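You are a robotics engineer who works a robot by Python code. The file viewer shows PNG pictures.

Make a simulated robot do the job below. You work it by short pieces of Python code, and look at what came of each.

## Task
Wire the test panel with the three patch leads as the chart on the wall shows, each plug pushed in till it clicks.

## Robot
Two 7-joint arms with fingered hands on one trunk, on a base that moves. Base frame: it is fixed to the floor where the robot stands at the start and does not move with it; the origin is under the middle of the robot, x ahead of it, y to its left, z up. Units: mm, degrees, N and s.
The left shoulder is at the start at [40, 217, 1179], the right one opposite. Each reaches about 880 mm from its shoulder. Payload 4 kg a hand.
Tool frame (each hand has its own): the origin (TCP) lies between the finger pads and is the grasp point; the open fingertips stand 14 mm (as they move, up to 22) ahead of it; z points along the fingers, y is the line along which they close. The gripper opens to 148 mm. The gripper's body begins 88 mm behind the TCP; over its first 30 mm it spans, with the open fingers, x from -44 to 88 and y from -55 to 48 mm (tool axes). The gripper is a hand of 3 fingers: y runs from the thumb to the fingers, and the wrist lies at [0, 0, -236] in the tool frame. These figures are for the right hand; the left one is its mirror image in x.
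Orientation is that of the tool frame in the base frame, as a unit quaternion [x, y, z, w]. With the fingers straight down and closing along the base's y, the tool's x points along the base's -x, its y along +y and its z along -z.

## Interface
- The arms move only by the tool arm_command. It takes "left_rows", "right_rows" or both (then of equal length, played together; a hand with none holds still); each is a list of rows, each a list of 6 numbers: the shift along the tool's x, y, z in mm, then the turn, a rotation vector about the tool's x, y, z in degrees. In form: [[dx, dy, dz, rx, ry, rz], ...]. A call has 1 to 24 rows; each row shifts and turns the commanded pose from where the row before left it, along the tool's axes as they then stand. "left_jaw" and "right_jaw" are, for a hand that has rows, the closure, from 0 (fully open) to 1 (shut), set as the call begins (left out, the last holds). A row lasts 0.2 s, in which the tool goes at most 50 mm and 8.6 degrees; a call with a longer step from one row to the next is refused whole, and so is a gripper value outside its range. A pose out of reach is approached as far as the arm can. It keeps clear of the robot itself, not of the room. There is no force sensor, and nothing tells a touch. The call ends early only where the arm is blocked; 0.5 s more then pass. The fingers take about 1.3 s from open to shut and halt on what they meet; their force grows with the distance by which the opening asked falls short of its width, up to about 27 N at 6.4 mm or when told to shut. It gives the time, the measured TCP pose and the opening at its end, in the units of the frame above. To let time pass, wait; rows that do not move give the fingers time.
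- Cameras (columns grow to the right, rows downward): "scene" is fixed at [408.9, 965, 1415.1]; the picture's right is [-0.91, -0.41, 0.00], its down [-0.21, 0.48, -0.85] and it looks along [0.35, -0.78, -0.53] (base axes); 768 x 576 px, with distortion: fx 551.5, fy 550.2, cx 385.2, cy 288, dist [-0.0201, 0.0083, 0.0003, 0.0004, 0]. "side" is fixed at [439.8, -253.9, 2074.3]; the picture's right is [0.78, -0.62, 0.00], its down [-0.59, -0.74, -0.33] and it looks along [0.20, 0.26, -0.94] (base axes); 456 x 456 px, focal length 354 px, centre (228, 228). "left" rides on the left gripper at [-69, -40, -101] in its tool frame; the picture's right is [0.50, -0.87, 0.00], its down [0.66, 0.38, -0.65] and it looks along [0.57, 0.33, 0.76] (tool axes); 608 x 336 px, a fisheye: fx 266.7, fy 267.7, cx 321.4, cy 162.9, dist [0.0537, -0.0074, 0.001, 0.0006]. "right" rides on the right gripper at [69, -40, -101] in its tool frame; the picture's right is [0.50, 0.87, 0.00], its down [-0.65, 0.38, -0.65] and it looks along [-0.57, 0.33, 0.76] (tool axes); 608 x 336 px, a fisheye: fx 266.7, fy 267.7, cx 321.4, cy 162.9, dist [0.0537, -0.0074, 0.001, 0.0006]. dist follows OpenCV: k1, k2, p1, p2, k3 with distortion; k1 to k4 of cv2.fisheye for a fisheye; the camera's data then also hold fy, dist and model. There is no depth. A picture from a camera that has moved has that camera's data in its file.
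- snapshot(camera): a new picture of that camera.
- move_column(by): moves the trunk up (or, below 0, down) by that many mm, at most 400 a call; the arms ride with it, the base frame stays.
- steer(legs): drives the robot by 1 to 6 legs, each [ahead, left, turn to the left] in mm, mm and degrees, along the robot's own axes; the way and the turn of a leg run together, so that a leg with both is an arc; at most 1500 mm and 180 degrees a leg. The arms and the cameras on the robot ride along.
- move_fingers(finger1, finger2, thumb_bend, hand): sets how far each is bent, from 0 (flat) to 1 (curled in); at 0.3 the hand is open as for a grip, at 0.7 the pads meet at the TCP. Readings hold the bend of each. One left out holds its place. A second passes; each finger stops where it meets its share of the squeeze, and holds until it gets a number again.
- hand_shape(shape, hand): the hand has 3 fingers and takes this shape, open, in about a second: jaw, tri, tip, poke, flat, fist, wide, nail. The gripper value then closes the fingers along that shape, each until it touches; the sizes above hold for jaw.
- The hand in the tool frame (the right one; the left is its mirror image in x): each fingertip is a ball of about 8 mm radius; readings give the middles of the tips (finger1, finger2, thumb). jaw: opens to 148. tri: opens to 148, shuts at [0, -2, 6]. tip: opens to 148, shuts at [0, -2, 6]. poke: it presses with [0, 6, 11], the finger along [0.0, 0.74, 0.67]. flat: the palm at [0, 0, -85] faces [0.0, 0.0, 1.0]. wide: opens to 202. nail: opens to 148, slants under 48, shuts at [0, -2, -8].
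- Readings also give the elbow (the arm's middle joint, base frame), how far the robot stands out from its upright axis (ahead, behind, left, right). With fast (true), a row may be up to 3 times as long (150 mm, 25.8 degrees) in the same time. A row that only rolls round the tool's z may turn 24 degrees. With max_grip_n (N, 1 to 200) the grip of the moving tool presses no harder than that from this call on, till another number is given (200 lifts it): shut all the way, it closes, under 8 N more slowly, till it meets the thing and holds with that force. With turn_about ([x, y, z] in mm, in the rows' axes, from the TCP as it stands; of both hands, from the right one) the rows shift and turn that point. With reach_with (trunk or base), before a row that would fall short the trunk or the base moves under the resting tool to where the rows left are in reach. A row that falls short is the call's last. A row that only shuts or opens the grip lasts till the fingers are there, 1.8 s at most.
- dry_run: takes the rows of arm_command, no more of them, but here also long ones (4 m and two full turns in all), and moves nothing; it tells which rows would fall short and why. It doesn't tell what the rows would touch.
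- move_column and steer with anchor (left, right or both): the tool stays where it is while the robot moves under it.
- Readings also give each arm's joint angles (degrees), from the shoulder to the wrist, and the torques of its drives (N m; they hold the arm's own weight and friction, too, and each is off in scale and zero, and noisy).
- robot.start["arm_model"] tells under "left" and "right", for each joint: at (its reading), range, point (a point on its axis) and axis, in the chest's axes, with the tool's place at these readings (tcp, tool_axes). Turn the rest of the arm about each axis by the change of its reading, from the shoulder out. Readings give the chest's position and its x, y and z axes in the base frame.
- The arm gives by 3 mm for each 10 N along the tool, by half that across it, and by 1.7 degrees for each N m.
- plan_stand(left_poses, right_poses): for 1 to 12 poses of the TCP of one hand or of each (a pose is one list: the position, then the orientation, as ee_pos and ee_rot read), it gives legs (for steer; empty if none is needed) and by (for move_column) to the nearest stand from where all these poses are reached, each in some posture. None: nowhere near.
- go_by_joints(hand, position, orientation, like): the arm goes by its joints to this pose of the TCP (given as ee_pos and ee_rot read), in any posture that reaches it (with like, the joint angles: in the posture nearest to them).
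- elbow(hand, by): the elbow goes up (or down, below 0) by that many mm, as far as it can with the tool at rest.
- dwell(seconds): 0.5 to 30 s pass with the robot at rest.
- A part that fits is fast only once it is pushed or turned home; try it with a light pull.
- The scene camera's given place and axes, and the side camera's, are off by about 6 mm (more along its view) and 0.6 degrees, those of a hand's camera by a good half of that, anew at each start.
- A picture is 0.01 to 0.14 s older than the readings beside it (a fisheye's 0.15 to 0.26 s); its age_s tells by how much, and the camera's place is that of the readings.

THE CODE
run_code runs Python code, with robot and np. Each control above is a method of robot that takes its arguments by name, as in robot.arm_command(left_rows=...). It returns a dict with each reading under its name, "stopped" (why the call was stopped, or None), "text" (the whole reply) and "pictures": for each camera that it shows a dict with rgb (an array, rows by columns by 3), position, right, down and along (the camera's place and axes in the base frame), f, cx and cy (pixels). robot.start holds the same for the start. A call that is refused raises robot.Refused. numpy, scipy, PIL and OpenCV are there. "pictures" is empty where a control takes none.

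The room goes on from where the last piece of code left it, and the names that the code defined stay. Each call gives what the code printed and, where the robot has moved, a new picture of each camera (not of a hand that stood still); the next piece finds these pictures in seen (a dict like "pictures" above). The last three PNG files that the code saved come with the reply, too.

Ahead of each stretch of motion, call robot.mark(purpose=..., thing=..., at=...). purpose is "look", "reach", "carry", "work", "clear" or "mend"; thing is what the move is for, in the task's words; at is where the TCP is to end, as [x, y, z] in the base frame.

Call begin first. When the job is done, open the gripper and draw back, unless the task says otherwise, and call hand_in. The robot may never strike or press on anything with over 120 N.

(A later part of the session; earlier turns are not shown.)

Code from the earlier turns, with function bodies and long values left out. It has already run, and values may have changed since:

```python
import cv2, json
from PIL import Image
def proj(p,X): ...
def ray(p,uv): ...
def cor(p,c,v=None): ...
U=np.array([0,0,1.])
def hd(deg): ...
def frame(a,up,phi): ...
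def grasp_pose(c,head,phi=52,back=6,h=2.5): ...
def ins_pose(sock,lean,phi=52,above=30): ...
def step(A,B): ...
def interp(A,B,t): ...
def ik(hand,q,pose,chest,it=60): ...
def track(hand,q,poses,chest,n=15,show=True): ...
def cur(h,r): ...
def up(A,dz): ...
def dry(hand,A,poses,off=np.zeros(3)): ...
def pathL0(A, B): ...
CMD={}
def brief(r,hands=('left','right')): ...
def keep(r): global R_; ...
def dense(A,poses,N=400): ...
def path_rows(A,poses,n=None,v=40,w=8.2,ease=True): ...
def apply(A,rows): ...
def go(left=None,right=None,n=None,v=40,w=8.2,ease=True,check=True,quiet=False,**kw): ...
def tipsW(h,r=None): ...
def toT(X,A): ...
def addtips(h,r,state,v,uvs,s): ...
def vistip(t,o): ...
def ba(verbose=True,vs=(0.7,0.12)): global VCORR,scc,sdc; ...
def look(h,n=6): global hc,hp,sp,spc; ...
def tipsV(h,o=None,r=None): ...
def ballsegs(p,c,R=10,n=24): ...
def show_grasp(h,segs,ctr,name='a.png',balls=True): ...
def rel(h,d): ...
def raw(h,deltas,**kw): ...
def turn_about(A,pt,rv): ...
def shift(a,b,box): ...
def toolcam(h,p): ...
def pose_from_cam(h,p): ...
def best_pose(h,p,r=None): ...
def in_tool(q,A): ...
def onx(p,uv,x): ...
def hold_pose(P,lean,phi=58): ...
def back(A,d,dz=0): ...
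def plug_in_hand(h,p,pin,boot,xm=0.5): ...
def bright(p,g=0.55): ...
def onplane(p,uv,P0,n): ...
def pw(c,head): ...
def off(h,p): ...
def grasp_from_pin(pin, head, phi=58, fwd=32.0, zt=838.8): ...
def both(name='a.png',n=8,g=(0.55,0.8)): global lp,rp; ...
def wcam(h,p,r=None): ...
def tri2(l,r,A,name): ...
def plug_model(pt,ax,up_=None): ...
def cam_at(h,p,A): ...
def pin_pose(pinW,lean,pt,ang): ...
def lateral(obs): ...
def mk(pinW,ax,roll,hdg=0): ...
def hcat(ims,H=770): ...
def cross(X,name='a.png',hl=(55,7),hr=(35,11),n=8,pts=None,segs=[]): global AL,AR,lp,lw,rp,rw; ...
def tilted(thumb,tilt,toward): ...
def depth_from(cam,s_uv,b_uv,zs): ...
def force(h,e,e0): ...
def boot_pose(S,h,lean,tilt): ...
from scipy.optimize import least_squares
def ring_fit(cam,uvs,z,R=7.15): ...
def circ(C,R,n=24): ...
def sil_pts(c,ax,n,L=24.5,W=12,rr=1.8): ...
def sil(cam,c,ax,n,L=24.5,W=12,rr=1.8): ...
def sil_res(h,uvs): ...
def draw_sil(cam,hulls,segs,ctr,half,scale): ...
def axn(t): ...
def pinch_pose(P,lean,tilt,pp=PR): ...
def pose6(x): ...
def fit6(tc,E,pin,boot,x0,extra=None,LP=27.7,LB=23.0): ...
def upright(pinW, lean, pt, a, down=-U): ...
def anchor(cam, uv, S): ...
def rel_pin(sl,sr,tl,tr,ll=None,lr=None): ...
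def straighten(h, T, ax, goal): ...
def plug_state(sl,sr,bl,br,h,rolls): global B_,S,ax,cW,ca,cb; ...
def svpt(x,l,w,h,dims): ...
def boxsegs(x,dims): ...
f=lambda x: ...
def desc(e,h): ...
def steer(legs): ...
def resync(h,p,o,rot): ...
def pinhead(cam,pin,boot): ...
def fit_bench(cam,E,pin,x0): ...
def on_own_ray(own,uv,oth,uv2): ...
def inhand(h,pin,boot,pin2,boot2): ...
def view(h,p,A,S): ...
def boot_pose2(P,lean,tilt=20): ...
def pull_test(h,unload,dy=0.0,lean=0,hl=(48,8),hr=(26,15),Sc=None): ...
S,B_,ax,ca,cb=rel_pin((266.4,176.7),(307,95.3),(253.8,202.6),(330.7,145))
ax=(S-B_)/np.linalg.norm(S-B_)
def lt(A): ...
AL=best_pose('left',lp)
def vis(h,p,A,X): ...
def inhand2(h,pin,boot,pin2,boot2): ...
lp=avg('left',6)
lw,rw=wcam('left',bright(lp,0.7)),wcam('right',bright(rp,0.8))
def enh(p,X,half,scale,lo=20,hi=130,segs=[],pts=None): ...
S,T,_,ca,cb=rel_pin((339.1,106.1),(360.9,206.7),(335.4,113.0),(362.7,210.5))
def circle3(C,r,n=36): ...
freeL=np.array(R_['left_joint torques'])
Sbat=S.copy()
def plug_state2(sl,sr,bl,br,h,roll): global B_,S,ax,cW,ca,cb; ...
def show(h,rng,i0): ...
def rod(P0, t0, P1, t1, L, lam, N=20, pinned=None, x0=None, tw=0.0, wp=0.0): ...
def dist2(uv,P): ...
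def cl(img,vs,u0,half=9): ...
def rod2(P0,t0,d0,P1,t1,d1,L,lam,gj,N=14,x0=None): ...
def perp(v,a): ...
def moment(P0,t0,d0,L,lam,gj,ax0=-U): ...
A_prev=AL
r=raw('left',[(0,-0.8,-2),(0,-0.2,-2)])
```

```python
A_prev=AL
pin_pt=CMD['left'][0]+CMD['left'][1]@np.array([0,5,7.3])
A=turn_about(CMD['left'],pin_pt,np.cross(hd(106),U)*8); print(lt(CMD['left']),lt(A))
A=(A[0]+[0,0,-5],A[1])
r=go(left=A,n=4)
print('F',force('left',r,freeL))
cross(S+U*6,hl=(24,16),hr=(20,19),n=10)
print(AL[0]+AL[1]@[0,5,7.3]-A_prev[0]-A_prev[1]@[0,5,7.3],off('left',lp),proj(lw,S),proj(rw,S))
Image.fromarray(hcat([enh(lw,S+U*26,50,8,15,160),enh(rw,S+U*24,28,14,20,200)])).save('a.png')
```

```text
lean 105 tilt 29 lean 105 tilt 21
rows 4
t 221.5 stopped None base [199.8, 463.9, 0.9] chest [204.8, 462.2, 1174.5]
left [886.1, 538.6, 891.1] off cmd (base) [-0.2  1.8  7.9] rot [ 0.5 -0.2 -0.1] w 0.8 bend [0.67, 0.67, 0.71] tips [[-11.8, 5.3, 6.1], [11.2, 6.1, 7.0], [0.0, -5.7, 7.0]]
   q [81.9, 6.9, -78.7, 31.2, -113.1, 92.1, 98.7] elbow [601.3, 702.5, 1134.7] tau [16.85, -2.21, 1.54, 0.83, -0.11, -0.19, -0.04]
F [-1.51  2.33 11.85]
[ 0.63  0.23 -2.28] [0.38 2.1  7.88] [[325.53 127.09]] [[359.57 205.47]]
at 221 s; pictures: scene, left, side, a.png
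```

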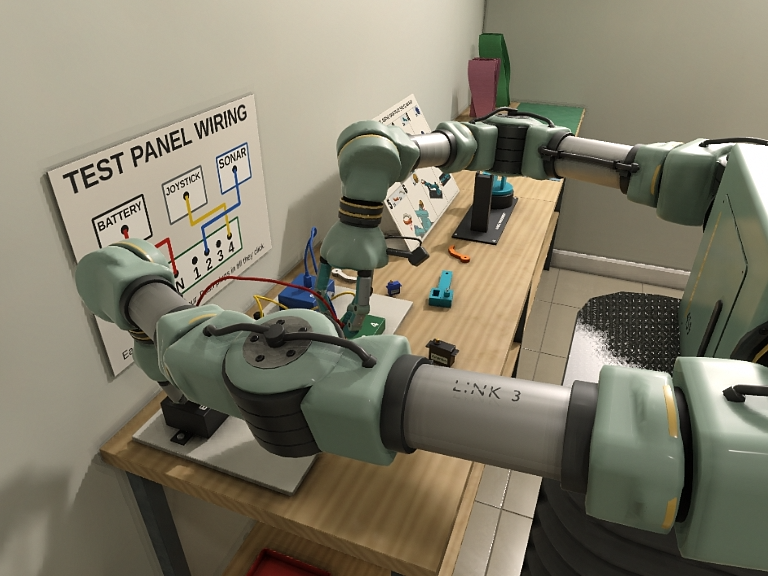

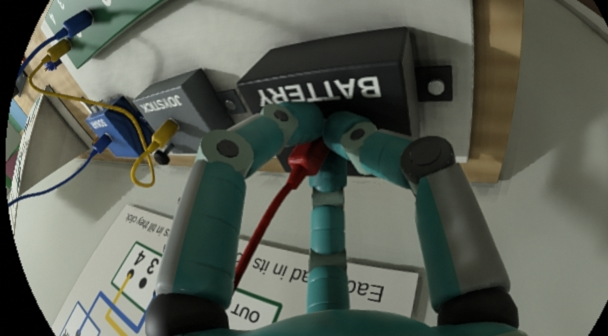

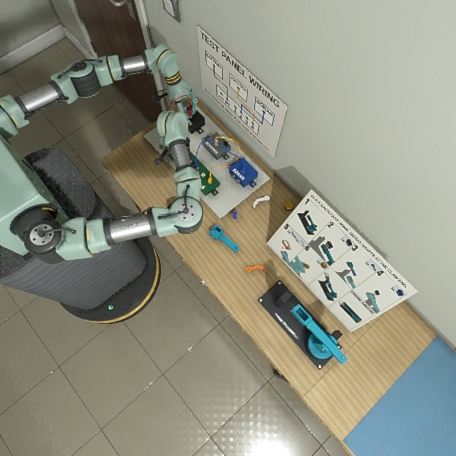

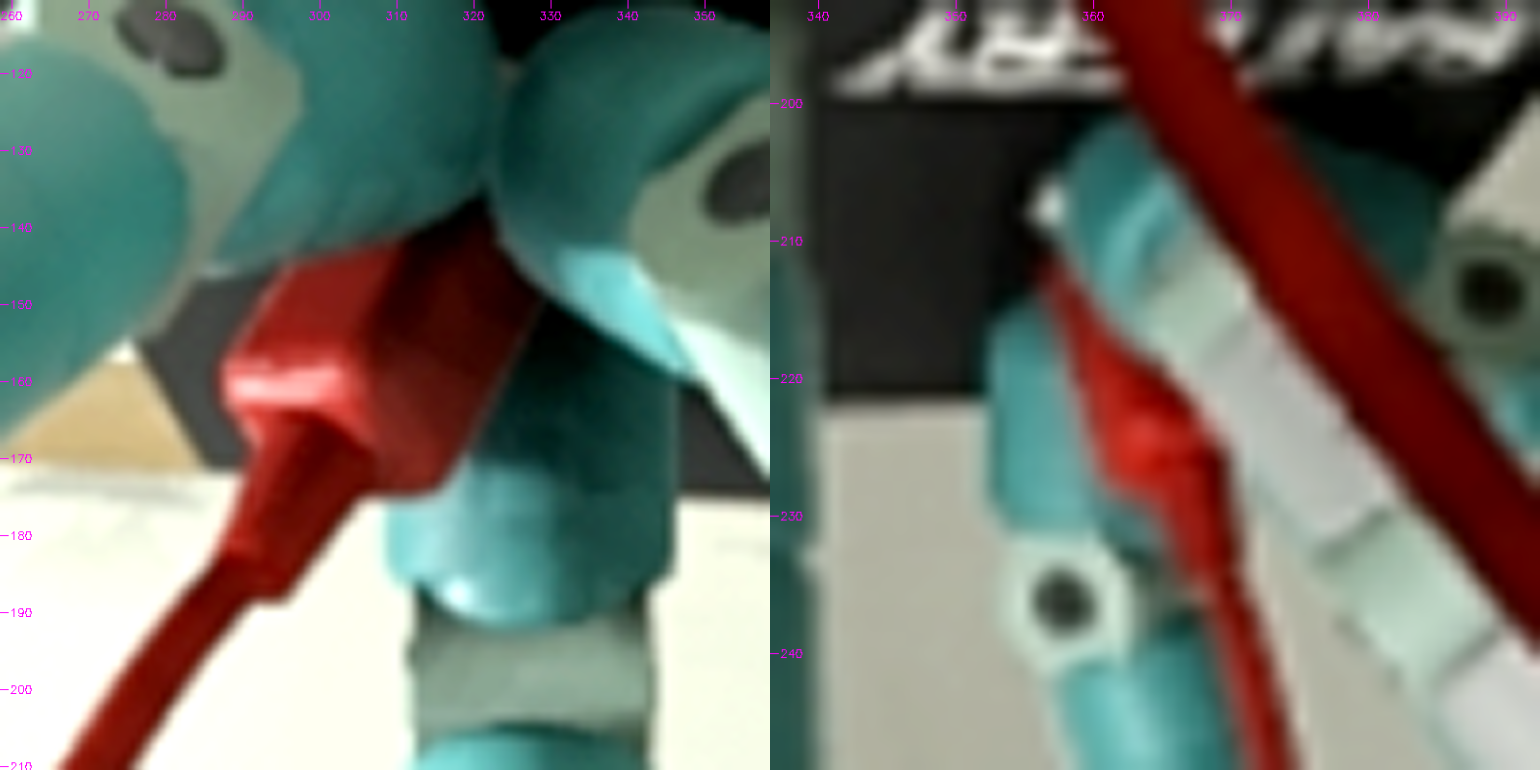

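```python
plug_state2((325.6,127.1),(360.6,206.6),(291.4,185.4),(368.6,234.3),'left',106)
print(AL[0]+AL[1]@[0,5,7.3]-Sbat, cur('left',R_)[0]-AL[0])
```

```text
socket [890.  531.7 874. ] [[-0.3, 0.9], [0.1, -0.4]] tip-socket [-0.34 -3.14 41.15] [[-0.05, 0.21], [0.01, -0.08]]
depth 4.0 axis [ 0.01  0.08 -1.  ] slant 4.4
106 f1 s 4.2 n 1.6 side -12.5 height 13.8
106 f2 s 5.9 n 0.1 side 10.4 height 12.6
106 th s 10.2 n 11.1 side -0.8 height 8.8
[-1.79  0.99 13.47] [-0.56 -0.27  0.06]
at 221 s; pictures: a.png
```

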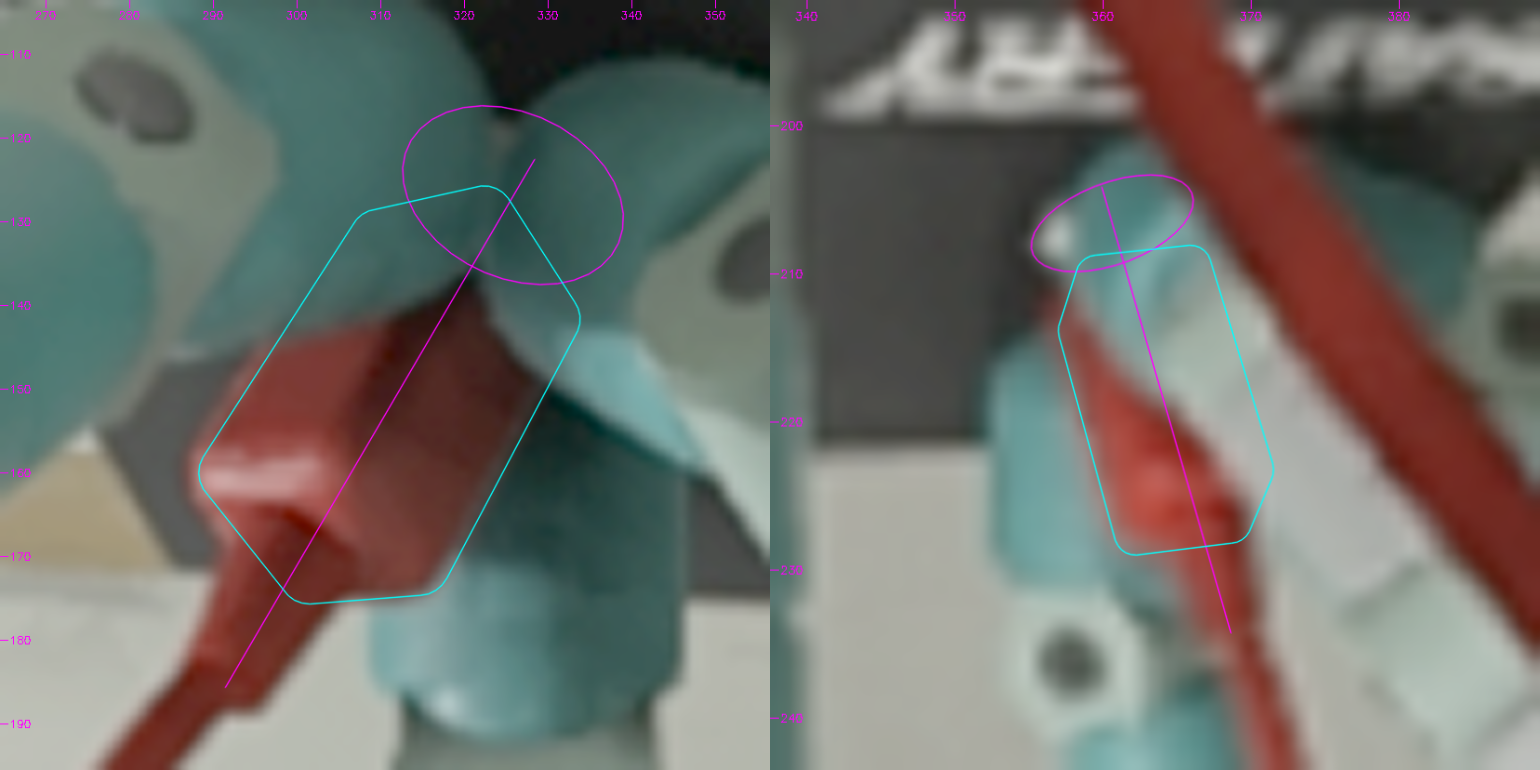

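```python
A_prev=AL
r=raw('left',[(-0.2,0.6,4),(0,0.4,3.5)])
print('F',force('left',r,freeL))
cross(S+U*6,hl=(24,16),hr=(20,19),n=10)
print(AL[0]+AL[1]@[0,5,7.3]-A_prev[0]-A_prev[1]@[0,5,7.3],off('left',lp),proj(lw,Sbat),proj(rw,Sbat))
Image.fromarray(hcat([enh(lw,Sbat+U*26,50,8,15,160),enh(rw,Sbat+U*24,28,14,20,200)])).save('a.png')
```

```text
t 222.5 stopped None base [199.9, 463.8, 0.9] chest [207.2, 463.0, 1174.5]
left [886.0, 538.3, 891.1] off cmd (base) [-0.1  0.5  0.4] rot [ 0.3 -0.2 -0.2] w 1.7 bend [0.67, 0.67, 0.69] tips [[-11.9, 4.8, 6.5], [11.6, 5.4, 7.3], [0.1, -8.5, 5.2]]
   q [82.0, 7.7, -78.9, 33.0, -113.3, 92.3, 99.7] elbow [599.6, 705.2, 1132.4] tau [23.99, 0.87, 4.29, 1.56, 0.24, 0.22, 0.07]
F [ 1.55 -1.87 -1.48]
[-0.56 -0.03  0.38] [0.05 1.08 0.77] [[325.43 126.95]] [[361.3  205.45]]
at 223 s; pictures: scene, side, a.png
```

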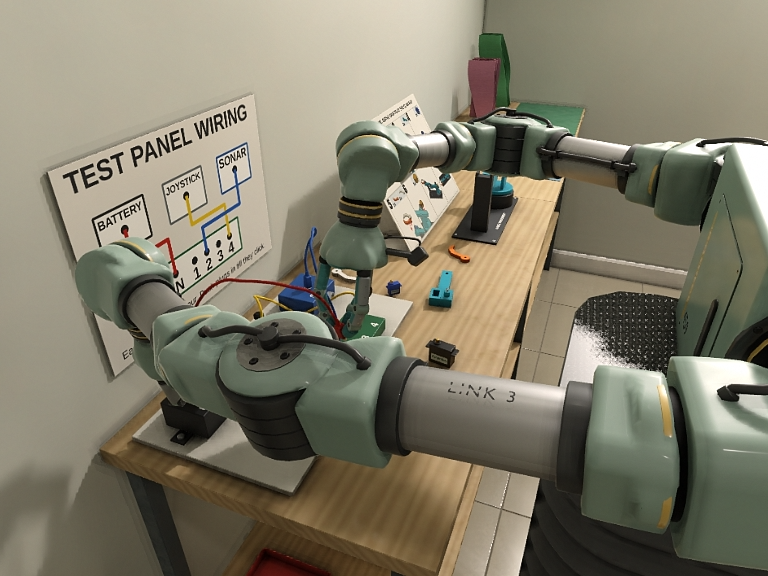

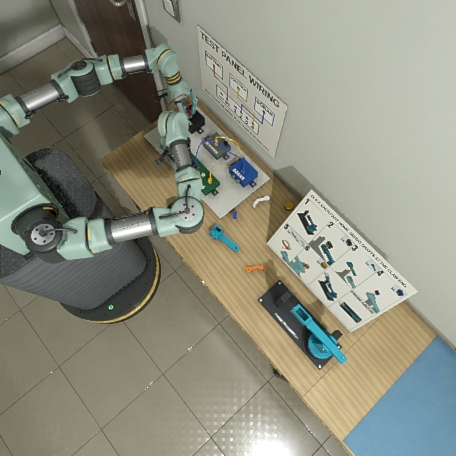

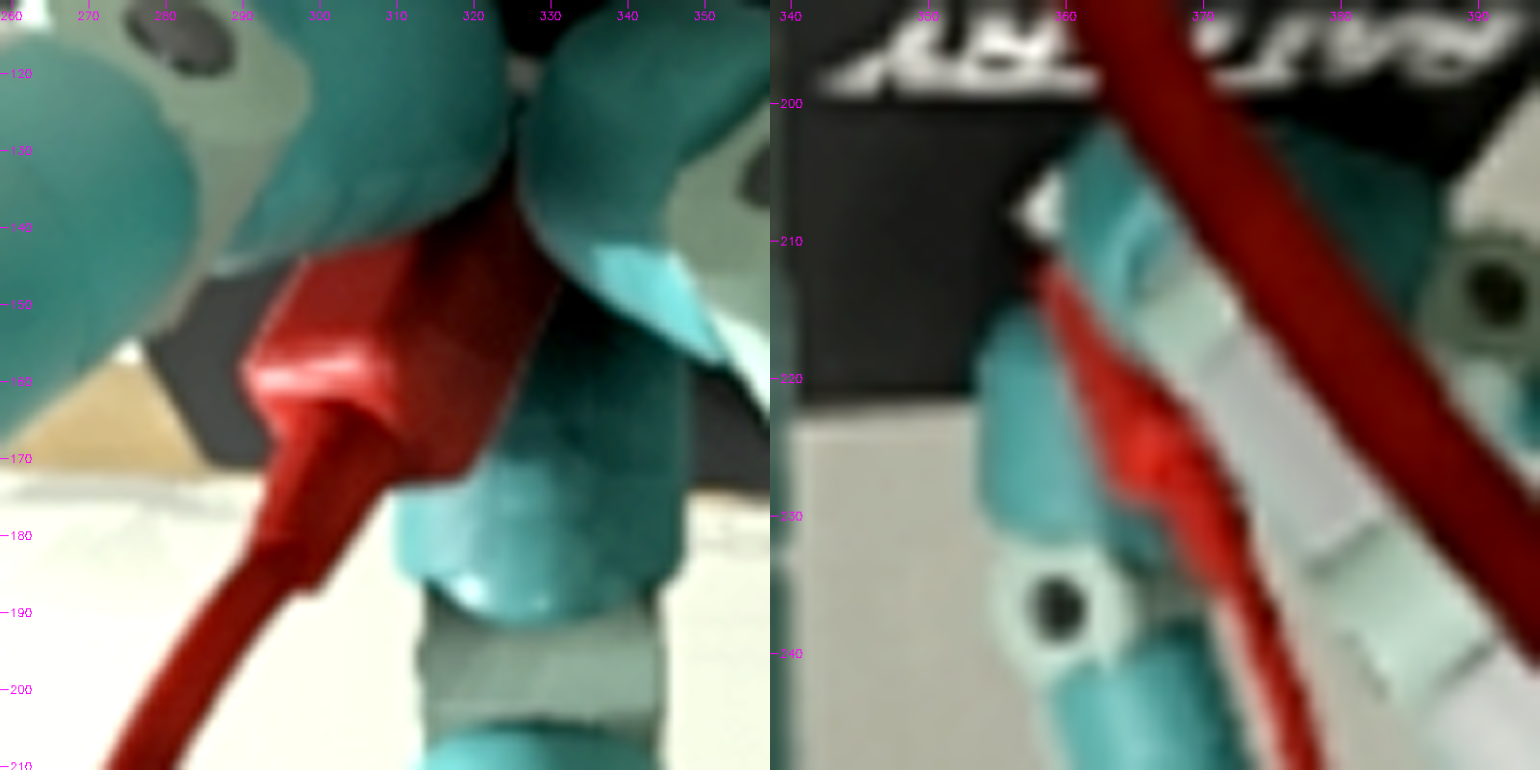

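```python
robot.mark(purpose='reach',thing='red lead plug in BATTERY, by its boot',at=(Sbat+[-2,6,42]).round().tolist())
r=keep(robot.move_fingers(finger1=0.63,finger2=0.63,hand='left')); brief(r,['left'])
cross(Sbat+U*6,hl=(24,16),hr=(20,19),n=10)
print(off('left',lp),proj(lw,Sbat),proj(rw,Sbat))
Image.fromarray(hcat([enh(lw,Sbat+U*22,50,8,15,160),enh(rw,Sbat+U*24,28,14,20,200)])).save('a.png')
```

```text
t 224.6 stopped None base [199.8, 463.9, 0.9] chest [206.7, 463.3, 1174.6]
left [884.3, 539.7, 892.8] off cmd (base) [-1.8  1.9  2.1] rot [ 0.2 -0.2 -0.1] w 9.3 bend [0.63, 0.63, 0.7] tips [[-18.3, 8.1, 6.9], [17.9, 8.5, 7.5], [0.1, -8.5, 5.8]]
   q [81.9, 8.4, -78.9, 34.7, -113.4, 92.2, 100.7] elbow [599.1, 709.2, 1126.2] tau [23.23, -0.08, 4.22, 1.21, 0.27, 0.14, 0.02]
[-1.35  1.49  2.38] [[326.35 127.02]] [[361.01 205.55]]
at 225 s; pictures: scene, left, side, a.png
```

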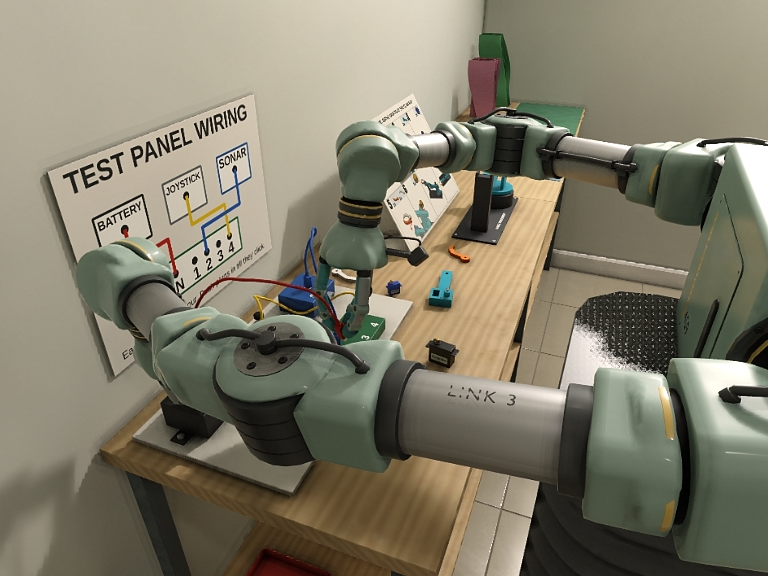

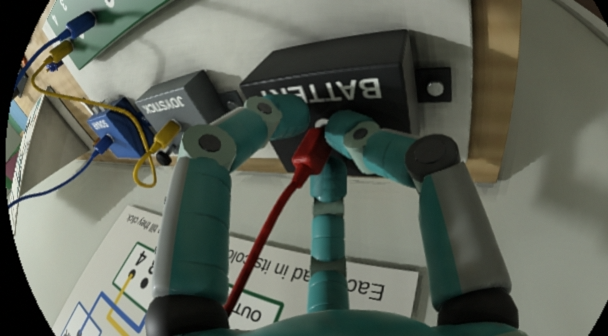

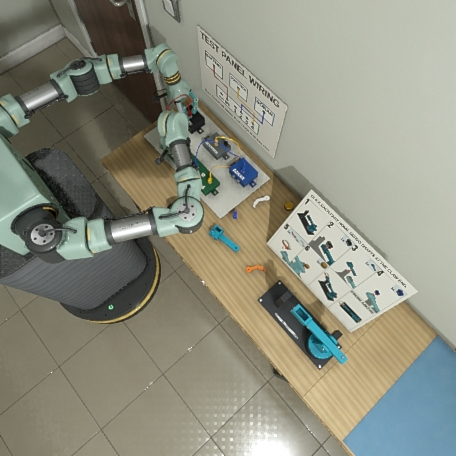

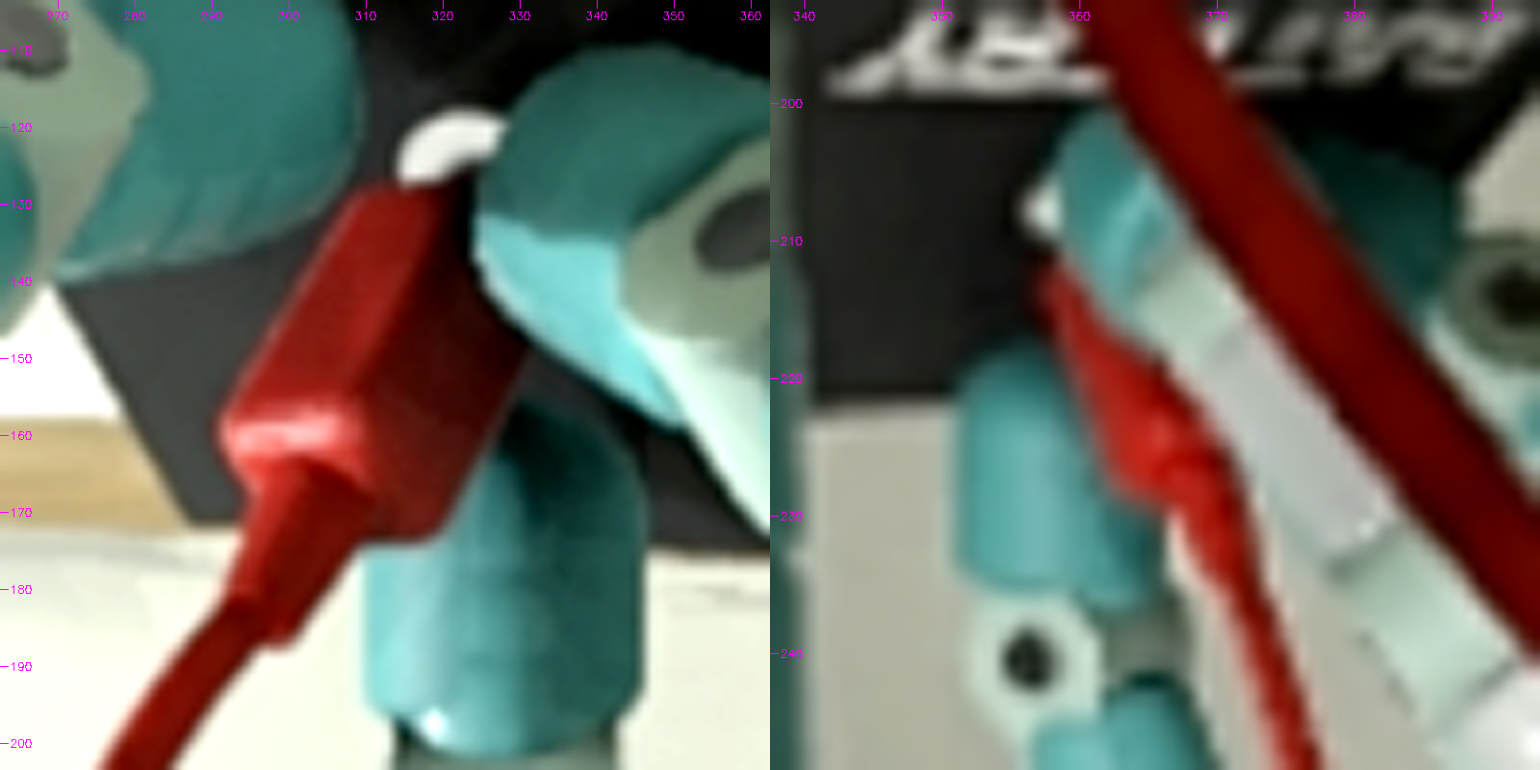

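```python
plug_state2((326.8,128.3),(360.9,206.7),(296.3,183.6),(371.1,234.1),'left',106)
sh=ca['position']-lw['position']; print('sh',sh)
# boot point in the left hand's own (camera-anchored) frame
Pb=B_+ax*2.0-sh
o=off('left',lp)
Bp=boot_pose2(Pb-o,106,21); print(Bp[0]-CMD['left'][0], toT(B_-sh,(Bp[0]+o,Bp[1])))
mid=(CMD['left'][0]+[0,0,7],CMD['left'][1])
r=go(left=[mid,Bp],n=4,left_jaw=0.81)
freeL=np.array(R_['left_joint torques'])
cross(Sbat+U*6,hl=(24,16),hr=(20,19),n=10)
print(off('left',lp),proj(lw,Sbat),proj(rw,Sbat))
Image.fromarray(hcat([enh(lw,Sbat+U*26,50,8,15,160),enh(rw,Sbat+U*24,28,14,20,200)])).save('a.png')
```

```text
socket [891.1 531.  873.2] [[-0.2, 0.7], [0.1, -0.3]] tip-socket [-1.81 -1.   41.7 ] [[-0.14, 0.55], [0.02, -0.21]]
depth 3.5 axis [ 0.04  0.02 -1.  ] slant 2.8
106 f1 s 0.6 n -0.1 side -21.3 height 17.1
106 f2 s 3.9 n -1.2 side 14.8 height 15.5
106 th s 7.0 n 15.6 side -3.1 height 11.8
sh [ 0.29 -0.1   0.3 ]
[ 2.54 -2.86 24.36] [[-0.1   5.04  4.94]]
rows 4
t 226.0 stopped None base [199.8, 463.9, 0.9] chest [206.7, 463.2, 1174.6]
left [887.3, 535.3, 918.0] off cmd (base) [-1.3  0.4  3. ] rot [ 0.2 -0.2 -0.1] w 26.9 bend [0.62, 0.62, 0.63] tips [[-19.2, 10.7, 5.4], [18.6, 11.4, 5.4], [-0.5, -21.0, 5.9]]
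   q [83.5, 10.6, -78.7, 41.0, -114.4, 91.7, 105.9] elbow [597.1, 722.5, 1138.1] tau [23.26, -0.52, 4.67, 1.53, 0.07, -0.05, 0.02]
[-1.23  1.03  2.46] [[341.69  95.95]] [[361.14 205.54]]
at 226 s; pictures: scene, left, side, a.png
```

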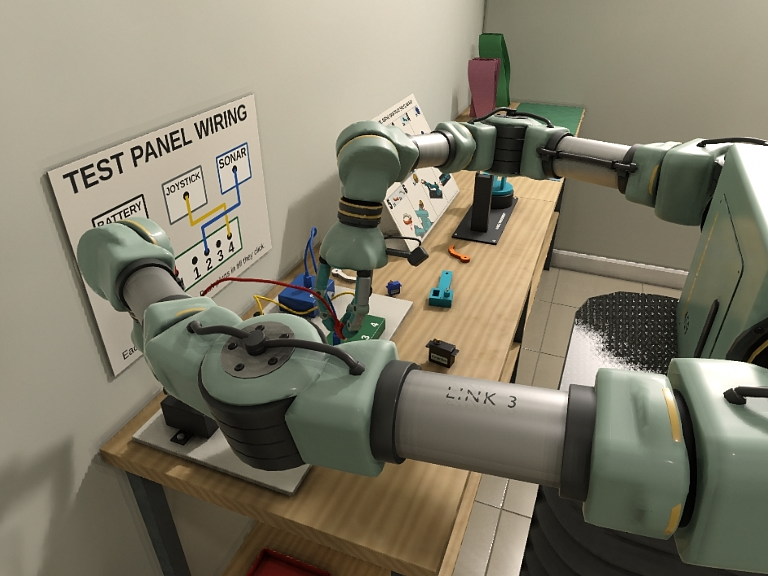

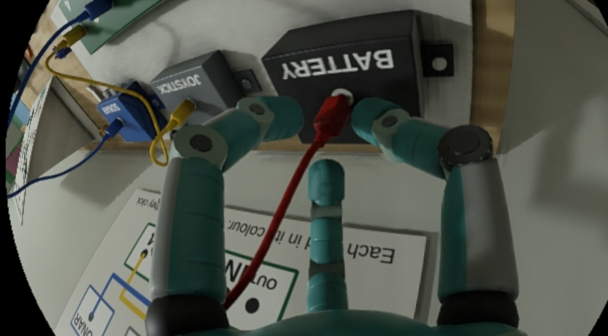

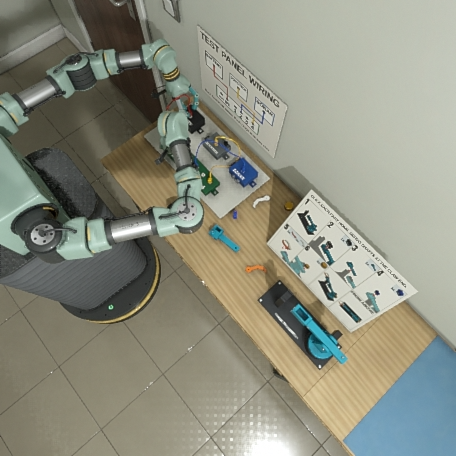

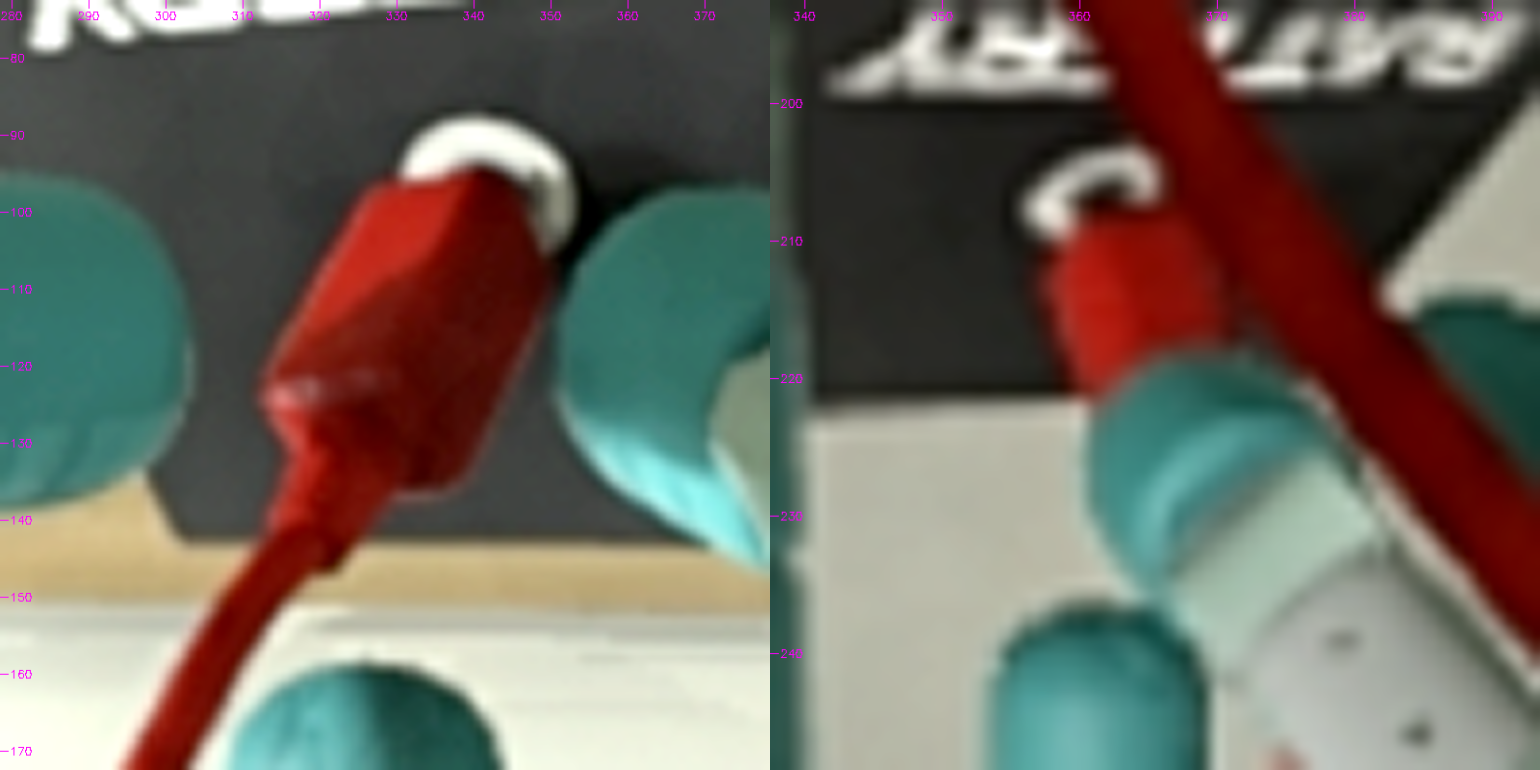

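```python
def boot_in_tool(h,cam,A,Sx,suv,buv,E=None,dep=3.8):
    c=anchor(cam,suv,Sx); sh=c['position']-cam['position']; d=ray(c,np.array(buv,float))
    ts=np.linspace(80,200,2401); P=c['position']+ts[:,None]*d
    k=np.argmin(np.abs(P[:,2]-Sx[2]-(45.3-dep))); B=P[k]
    print('boot-S',(B-Sx).round(1),'in tool',toT(B-sh,A)[0].round(1),'sh',sh.round(1))
    if E is not None:
        def f(x):
            Bx=Sx+x[:3]; a=-x[:3]/np.linalg.norm(x[:3]); n=perp(hd(x[3]),a)
            return np.r_[sil_res(sil(c,Bx+a*23,a,n,24.3,12.1),E),proj(c,Bx)[0]-buv]
        def jac(x):
            f0=f(x); return np.array([(f(x+np.eye(4)[i]*0.1)-f0)/0.1 for i in range(4)]).T
        s=least_squares(f,np.r_[B-Sx,106 if h=='left' else -115],jac); x=s.x
        print('fit boot-S',x.round(1),'depth %.1f'%(45.3-np.linalg.norm(x[:3])),'rms %.2f'%np.sqrt((s.fun**2).mean()),'in tool',toT(Sx+x[:3]-sh,A)[0].round(1))
E=np.array([(372,186),(395,181),(470,168),(500,172),(525,215),(553,275),(548,305),(510,385),(470,470),(445,489),(405,490),(261,392),(272,365),(310,290),(345,222)])/7.7+[278.5,72.5]
boot_in_tool('left',lw,AL,Sbat,(341.9,97.7),(317.9,143.7),E)
```

```text
boot-S [-1.7 -1.2 41.5] in tool [0.2 5.  5.1] sh [-0.9 -0.1 -0.6]
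fit boot-S [ -0.2  -2.4  39.9 100.5] depth 5.3 rms 0.50 in tool [1.3 6.  7.1]
at 226 s; pictures: none, as the robot has not moved
```

```python
r=keep(robot.move_fingers(finger1=0.70,finger2=0.70,hand='left')); brief(r,['left']); print('F',force('left',r,freeL))
t=np.array(r['left_fingertips'])[:2]
assert abs(t[0,0]-t[1,0])<20 and abs(t[:,0].mean())<2.5
robot.mark(purpose='work',thing='red lead plug into BATTERY',at=(AL[0]+[0,0,-8]).round().tolist())
r=raw('left',[(0.3,0.4,-3),(0.3,0.4,-4),(0.2,0.2,-4),(0,0,-4),(0,0,-4)])
print('F',force('left',r,freeL))
cross(Sbat+U*6,hl=(24,16),hr=(20,19),n=10)
print(off('left',lp),proj(lw,Sbat),proj(rw,Sbat),'tips over socket',(np.array(R_['left_fingertips'])@AL[1].T+AL[0]-Sbat).round(1))
Image.fromarray(hcat([enh(lw,Sbat+U*18,44,9,15,160),enh(rw,Sbat+U*18,24,16,20,200)])).save('a.png')
```

```text
t 227.8 stopped None base [199.8, 463.8, 0.9] chest [206.7, 463.1, 1174.6]
left [887.5, 534.8, 917.8] off cmd (base) [-1.1 -0.1  2.8] rot [ 0.2 -0.   0. ] w 11.3 bend [0.7, 0.7, 0.63] tips [[-7.9, 3.2, 6.2], [9.2, 3.2, 5.3], [-0.5, -21.0, 5.9]]
   q [83.5, 10.5, -78.6, 40.8, -114.4, 91.7, 105.9] elbow [601.6, 723.9, 1139.5] tau [24.9, 0.3, 4.52, 1.12, 0.07, 0.02, -0.03]
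F [ 0.72 -1.62 -2.34]
t 229.4 stopped None base [199.8, 463.8, 0.9] chest [202.6, 462.6, 1174.3]
left [886.0, 533.5, 909.4] off cmd (base) [-3.4 -2.4 13.4] rot [-0.5 -0.4 -0.2] w 12.8 bend [0.7, 0.69, 0.63] tips [[-7.1, 5.3, 4.8], [10.4, 4.9, 5.1], [-0.5, -21.0, 5.9]]
   q [82.6, 9.6, -78.2, 38.4, -113.7, 90.6, 104.2] elbow [598.2, 717.1, 1133.0] tau [12.21, 3.5, -1.11, -2.09, -2.3, -0.31, -0.04]
F [-2.92 -4.9  18.51]
[-2.99 -2.34 13.55] [[343.15 104.69]] [[360.75 205.45]] tips over socket [[-8.8 -5.7 34.6]
 [ 8.  -0.7 34.2]
 [-8.9 19.3 23.9]]
at 229 s; pictures: scene, left, side, a.png
```

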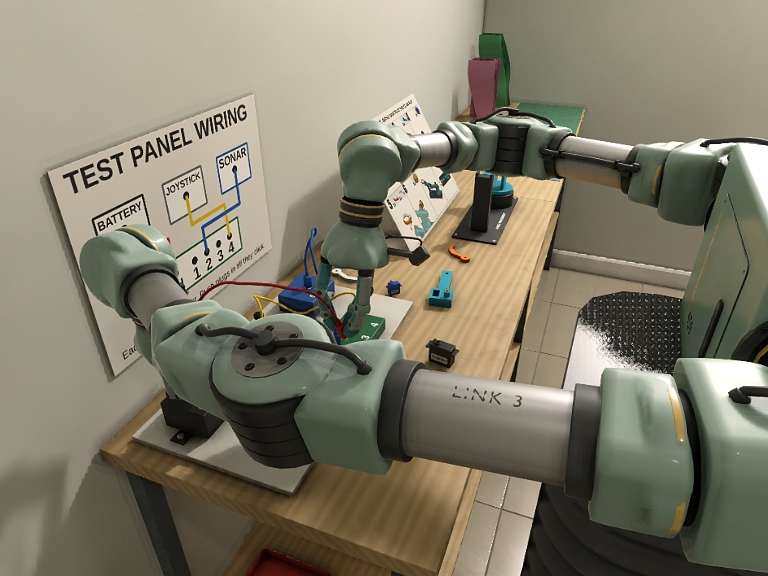

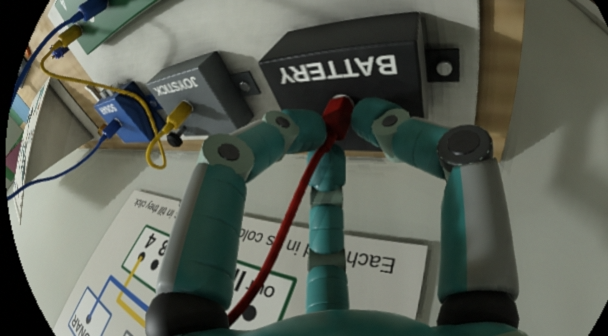

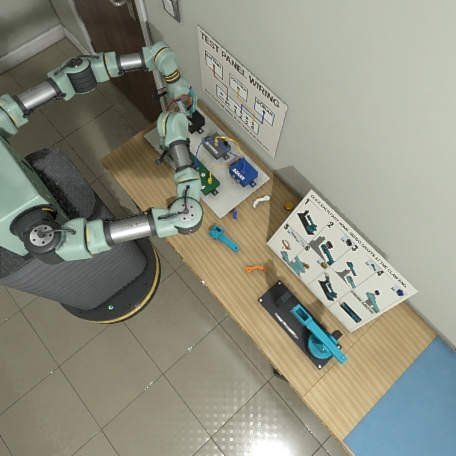

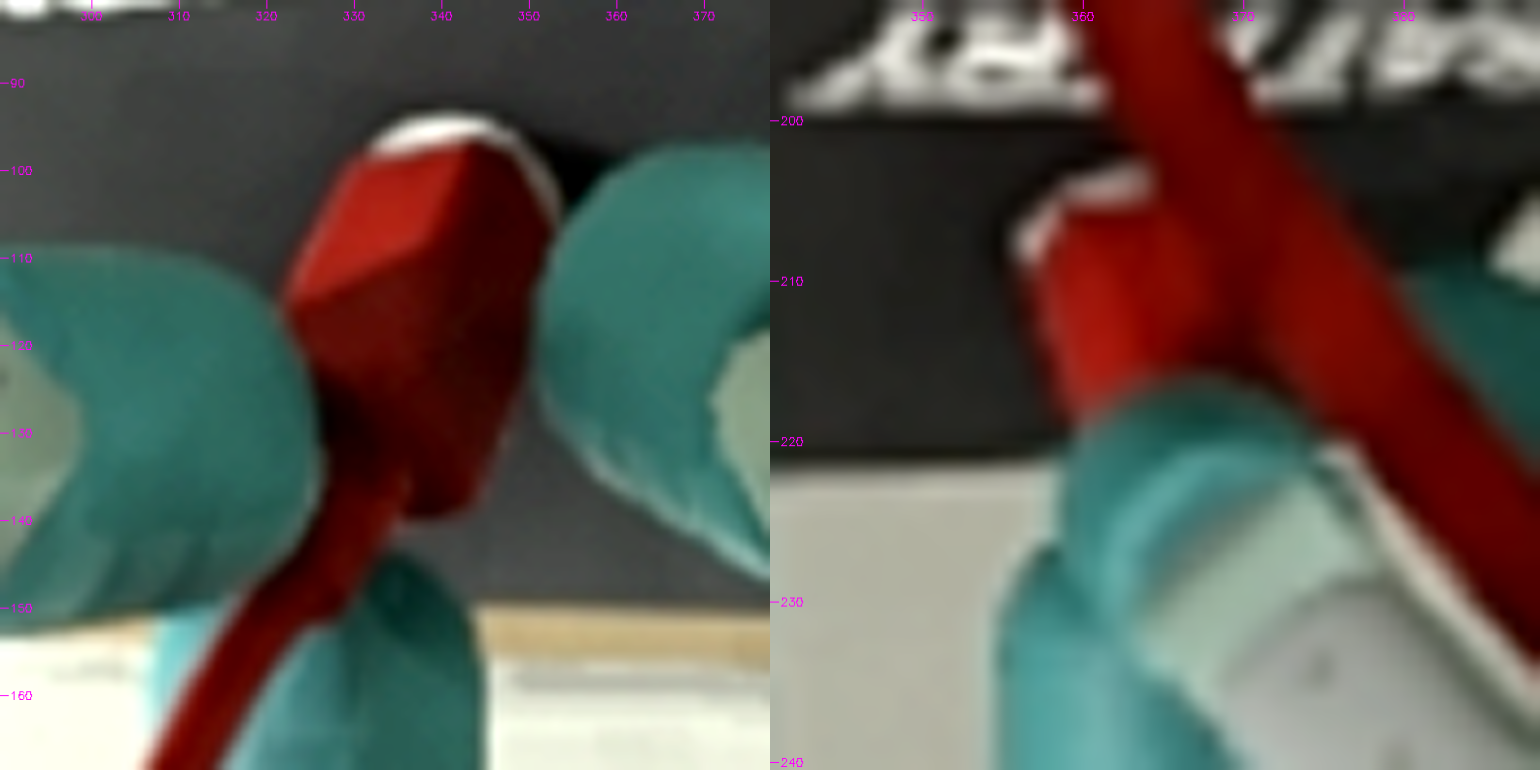

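```python
def ring_anchor(cam,Sx,pts,r=7.6):
    # shift the camera so that the ring's outline meets the given edge pixels
    def f(x):
        c=anchor(cam,x,Sx); H=proj(c,np.array([Sx+r*hd(a) for a in np.arange(0,360,5)])).astype(np.float32); return sil_res(cv2.convexHull(H)[:,0],pts)
    def jac(x):
        f0=f(x); return np.array([(f(x+np.eye(2)[i]*0.1)-f0)/0.1 for i in range(2)]).T
    s=least_squares(f,proj(cam,Sx)[0],jac); print('ring px',s.x.round(1),'rms %.2f'%np.sqrt((s.fun**2).mean())); return anchor(cam,s.x,Sx)
def fit_seat(c,Sx,E,roll,half=40):
    def pose(x):
        a=np.array([-x[0],-x[1],-35.]); a/=np.linalg.norm(a); return Sx-a*(12.15+x[2]),a,perp(hd(x[3]),a)
    def f(x): return np.r_[sil_res(sil(c,*pose(x),24.3,12.1),E),0.1*x[:2]]
    def jac(x):
        f0=f(x); return np.array([(f(x+np.eye(4)[i]*0.1)-f0)/0.1 for i in range(4)]).T
    s=least_squares(f,np.r_[0,0,1,roll],jac); print('boot offset',s.x[:2].round(1),'gap %.1f roll %.0f rms %.2f'%(s.x[2],s.x[3],np.sqrt((s.fun**2).mean())))
    return draw_sil(bright(c,0.7),[sil(c,*pose(s.x),24.3,12.1)],circle3(Sx,7.6),Sx+U*12,half,770//(2*half)+1)
k=lambda P:np.array(P)/8.75+[289.5,80.5]
c=ring_anchor(lw,Sbat,k([(372,148),(400,125),(440,115),(475,118),(510,137),(540,172),(560,215)]))
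E=k([(358,158),(380,152),(420,150),(465,141),(490,143),(520,178),(548,232),(525,390),(495,460),(470,510),(440,520),(410,518),(285,300),(310,245),(335,195)])
Image.fromarray(fit_seat(c,Sbat,E,103)).save('a.png')
```

```text
ring px [341.6 104.6] rms 0.55
boot offset [1.2 0.4] gap -0.3 roll 99 rms 0.31
at 229 s; pictures: a.png
```

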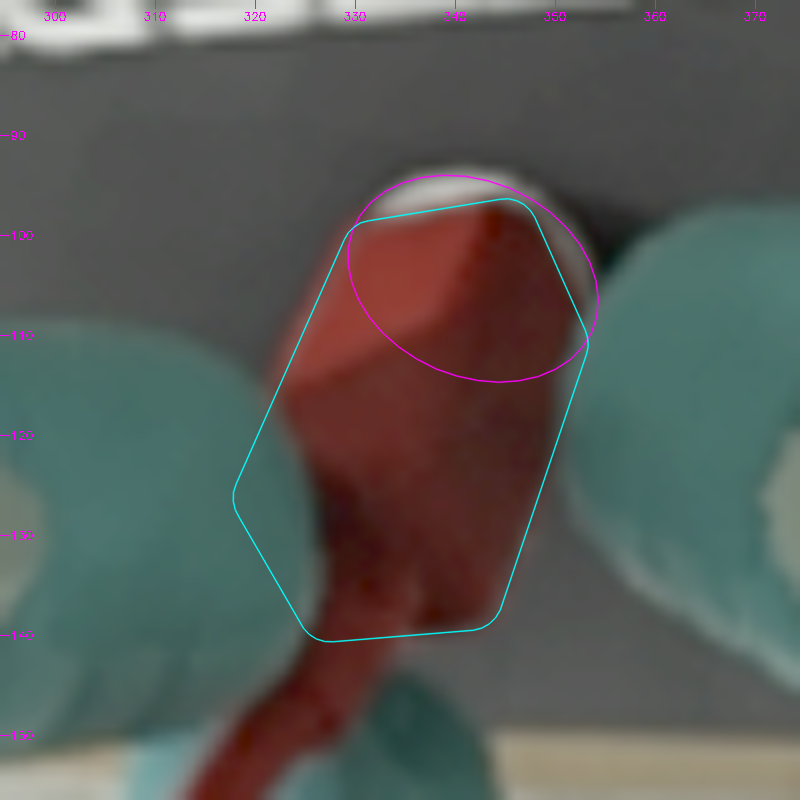

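```python
lw0,rw0=lw,rw
r=raw('left',[(0,0.6,-3),(0,0.4,-3)])
print('F',force('left',r,freeL))
cross(Sbat+U*6,hl=(24,16),hr=(20,19),n=10)
print(off('left',lp),proj(lw,Sbat),proj(rw,Sbat),'tips over socket',(np.array(R_['left_fingertips'])@AL[1].T+AL[0]-Sbat).round(1))
Image.fromarray(hcat([enh(lw0,Sbat+U*8,24,16,15,160),enh(lw,Sbat+U*8,24,16,15,160)])).save('a.png')
Image.fromarray(hcat([enh(rw0,Sbat+U*8,14,27,20,200),enh(rw,Sbat+U*8,14,27,20,200)])).save('b.png')
```

```text
t 230.4 stopped None base [199.8, 463.9, 0.9] chest [202.3, 462.0, 1174.5]
left [888.0, 535.7, 908.8] off cmd (base) [-1.4 -1.2 18.8] rot [-0.5 -0.5 -0. ] w 16.0 bend [0.68, 0.69, 0.63] tips [[-9.1, 7.7, 4.9], [6.8, 7.3, 5.9], [-0.5, -21.0, 5.9]]
   q [82.5, 9.6, -78.1, 37.6, -113.5, 90.3, 103.6] elbow [601.2, 716.1, 1131.3] tau [5.93, 1.79, -2.87, -1.0, -2.1, -0.14, -0.02]
F [-2.75 -1.13 27.8 ]
[-1.72 -0.75 19.06] [[338.35 103.37]] [[360.21 205.81]] tips over socket [[-8.8 -5.8 34.9]
 [ 6.5 -1.5 33.9]
 [-7.7 21.8 23.4]]
at 230 s; pictures: scene, left, side, a.png, b.png
```

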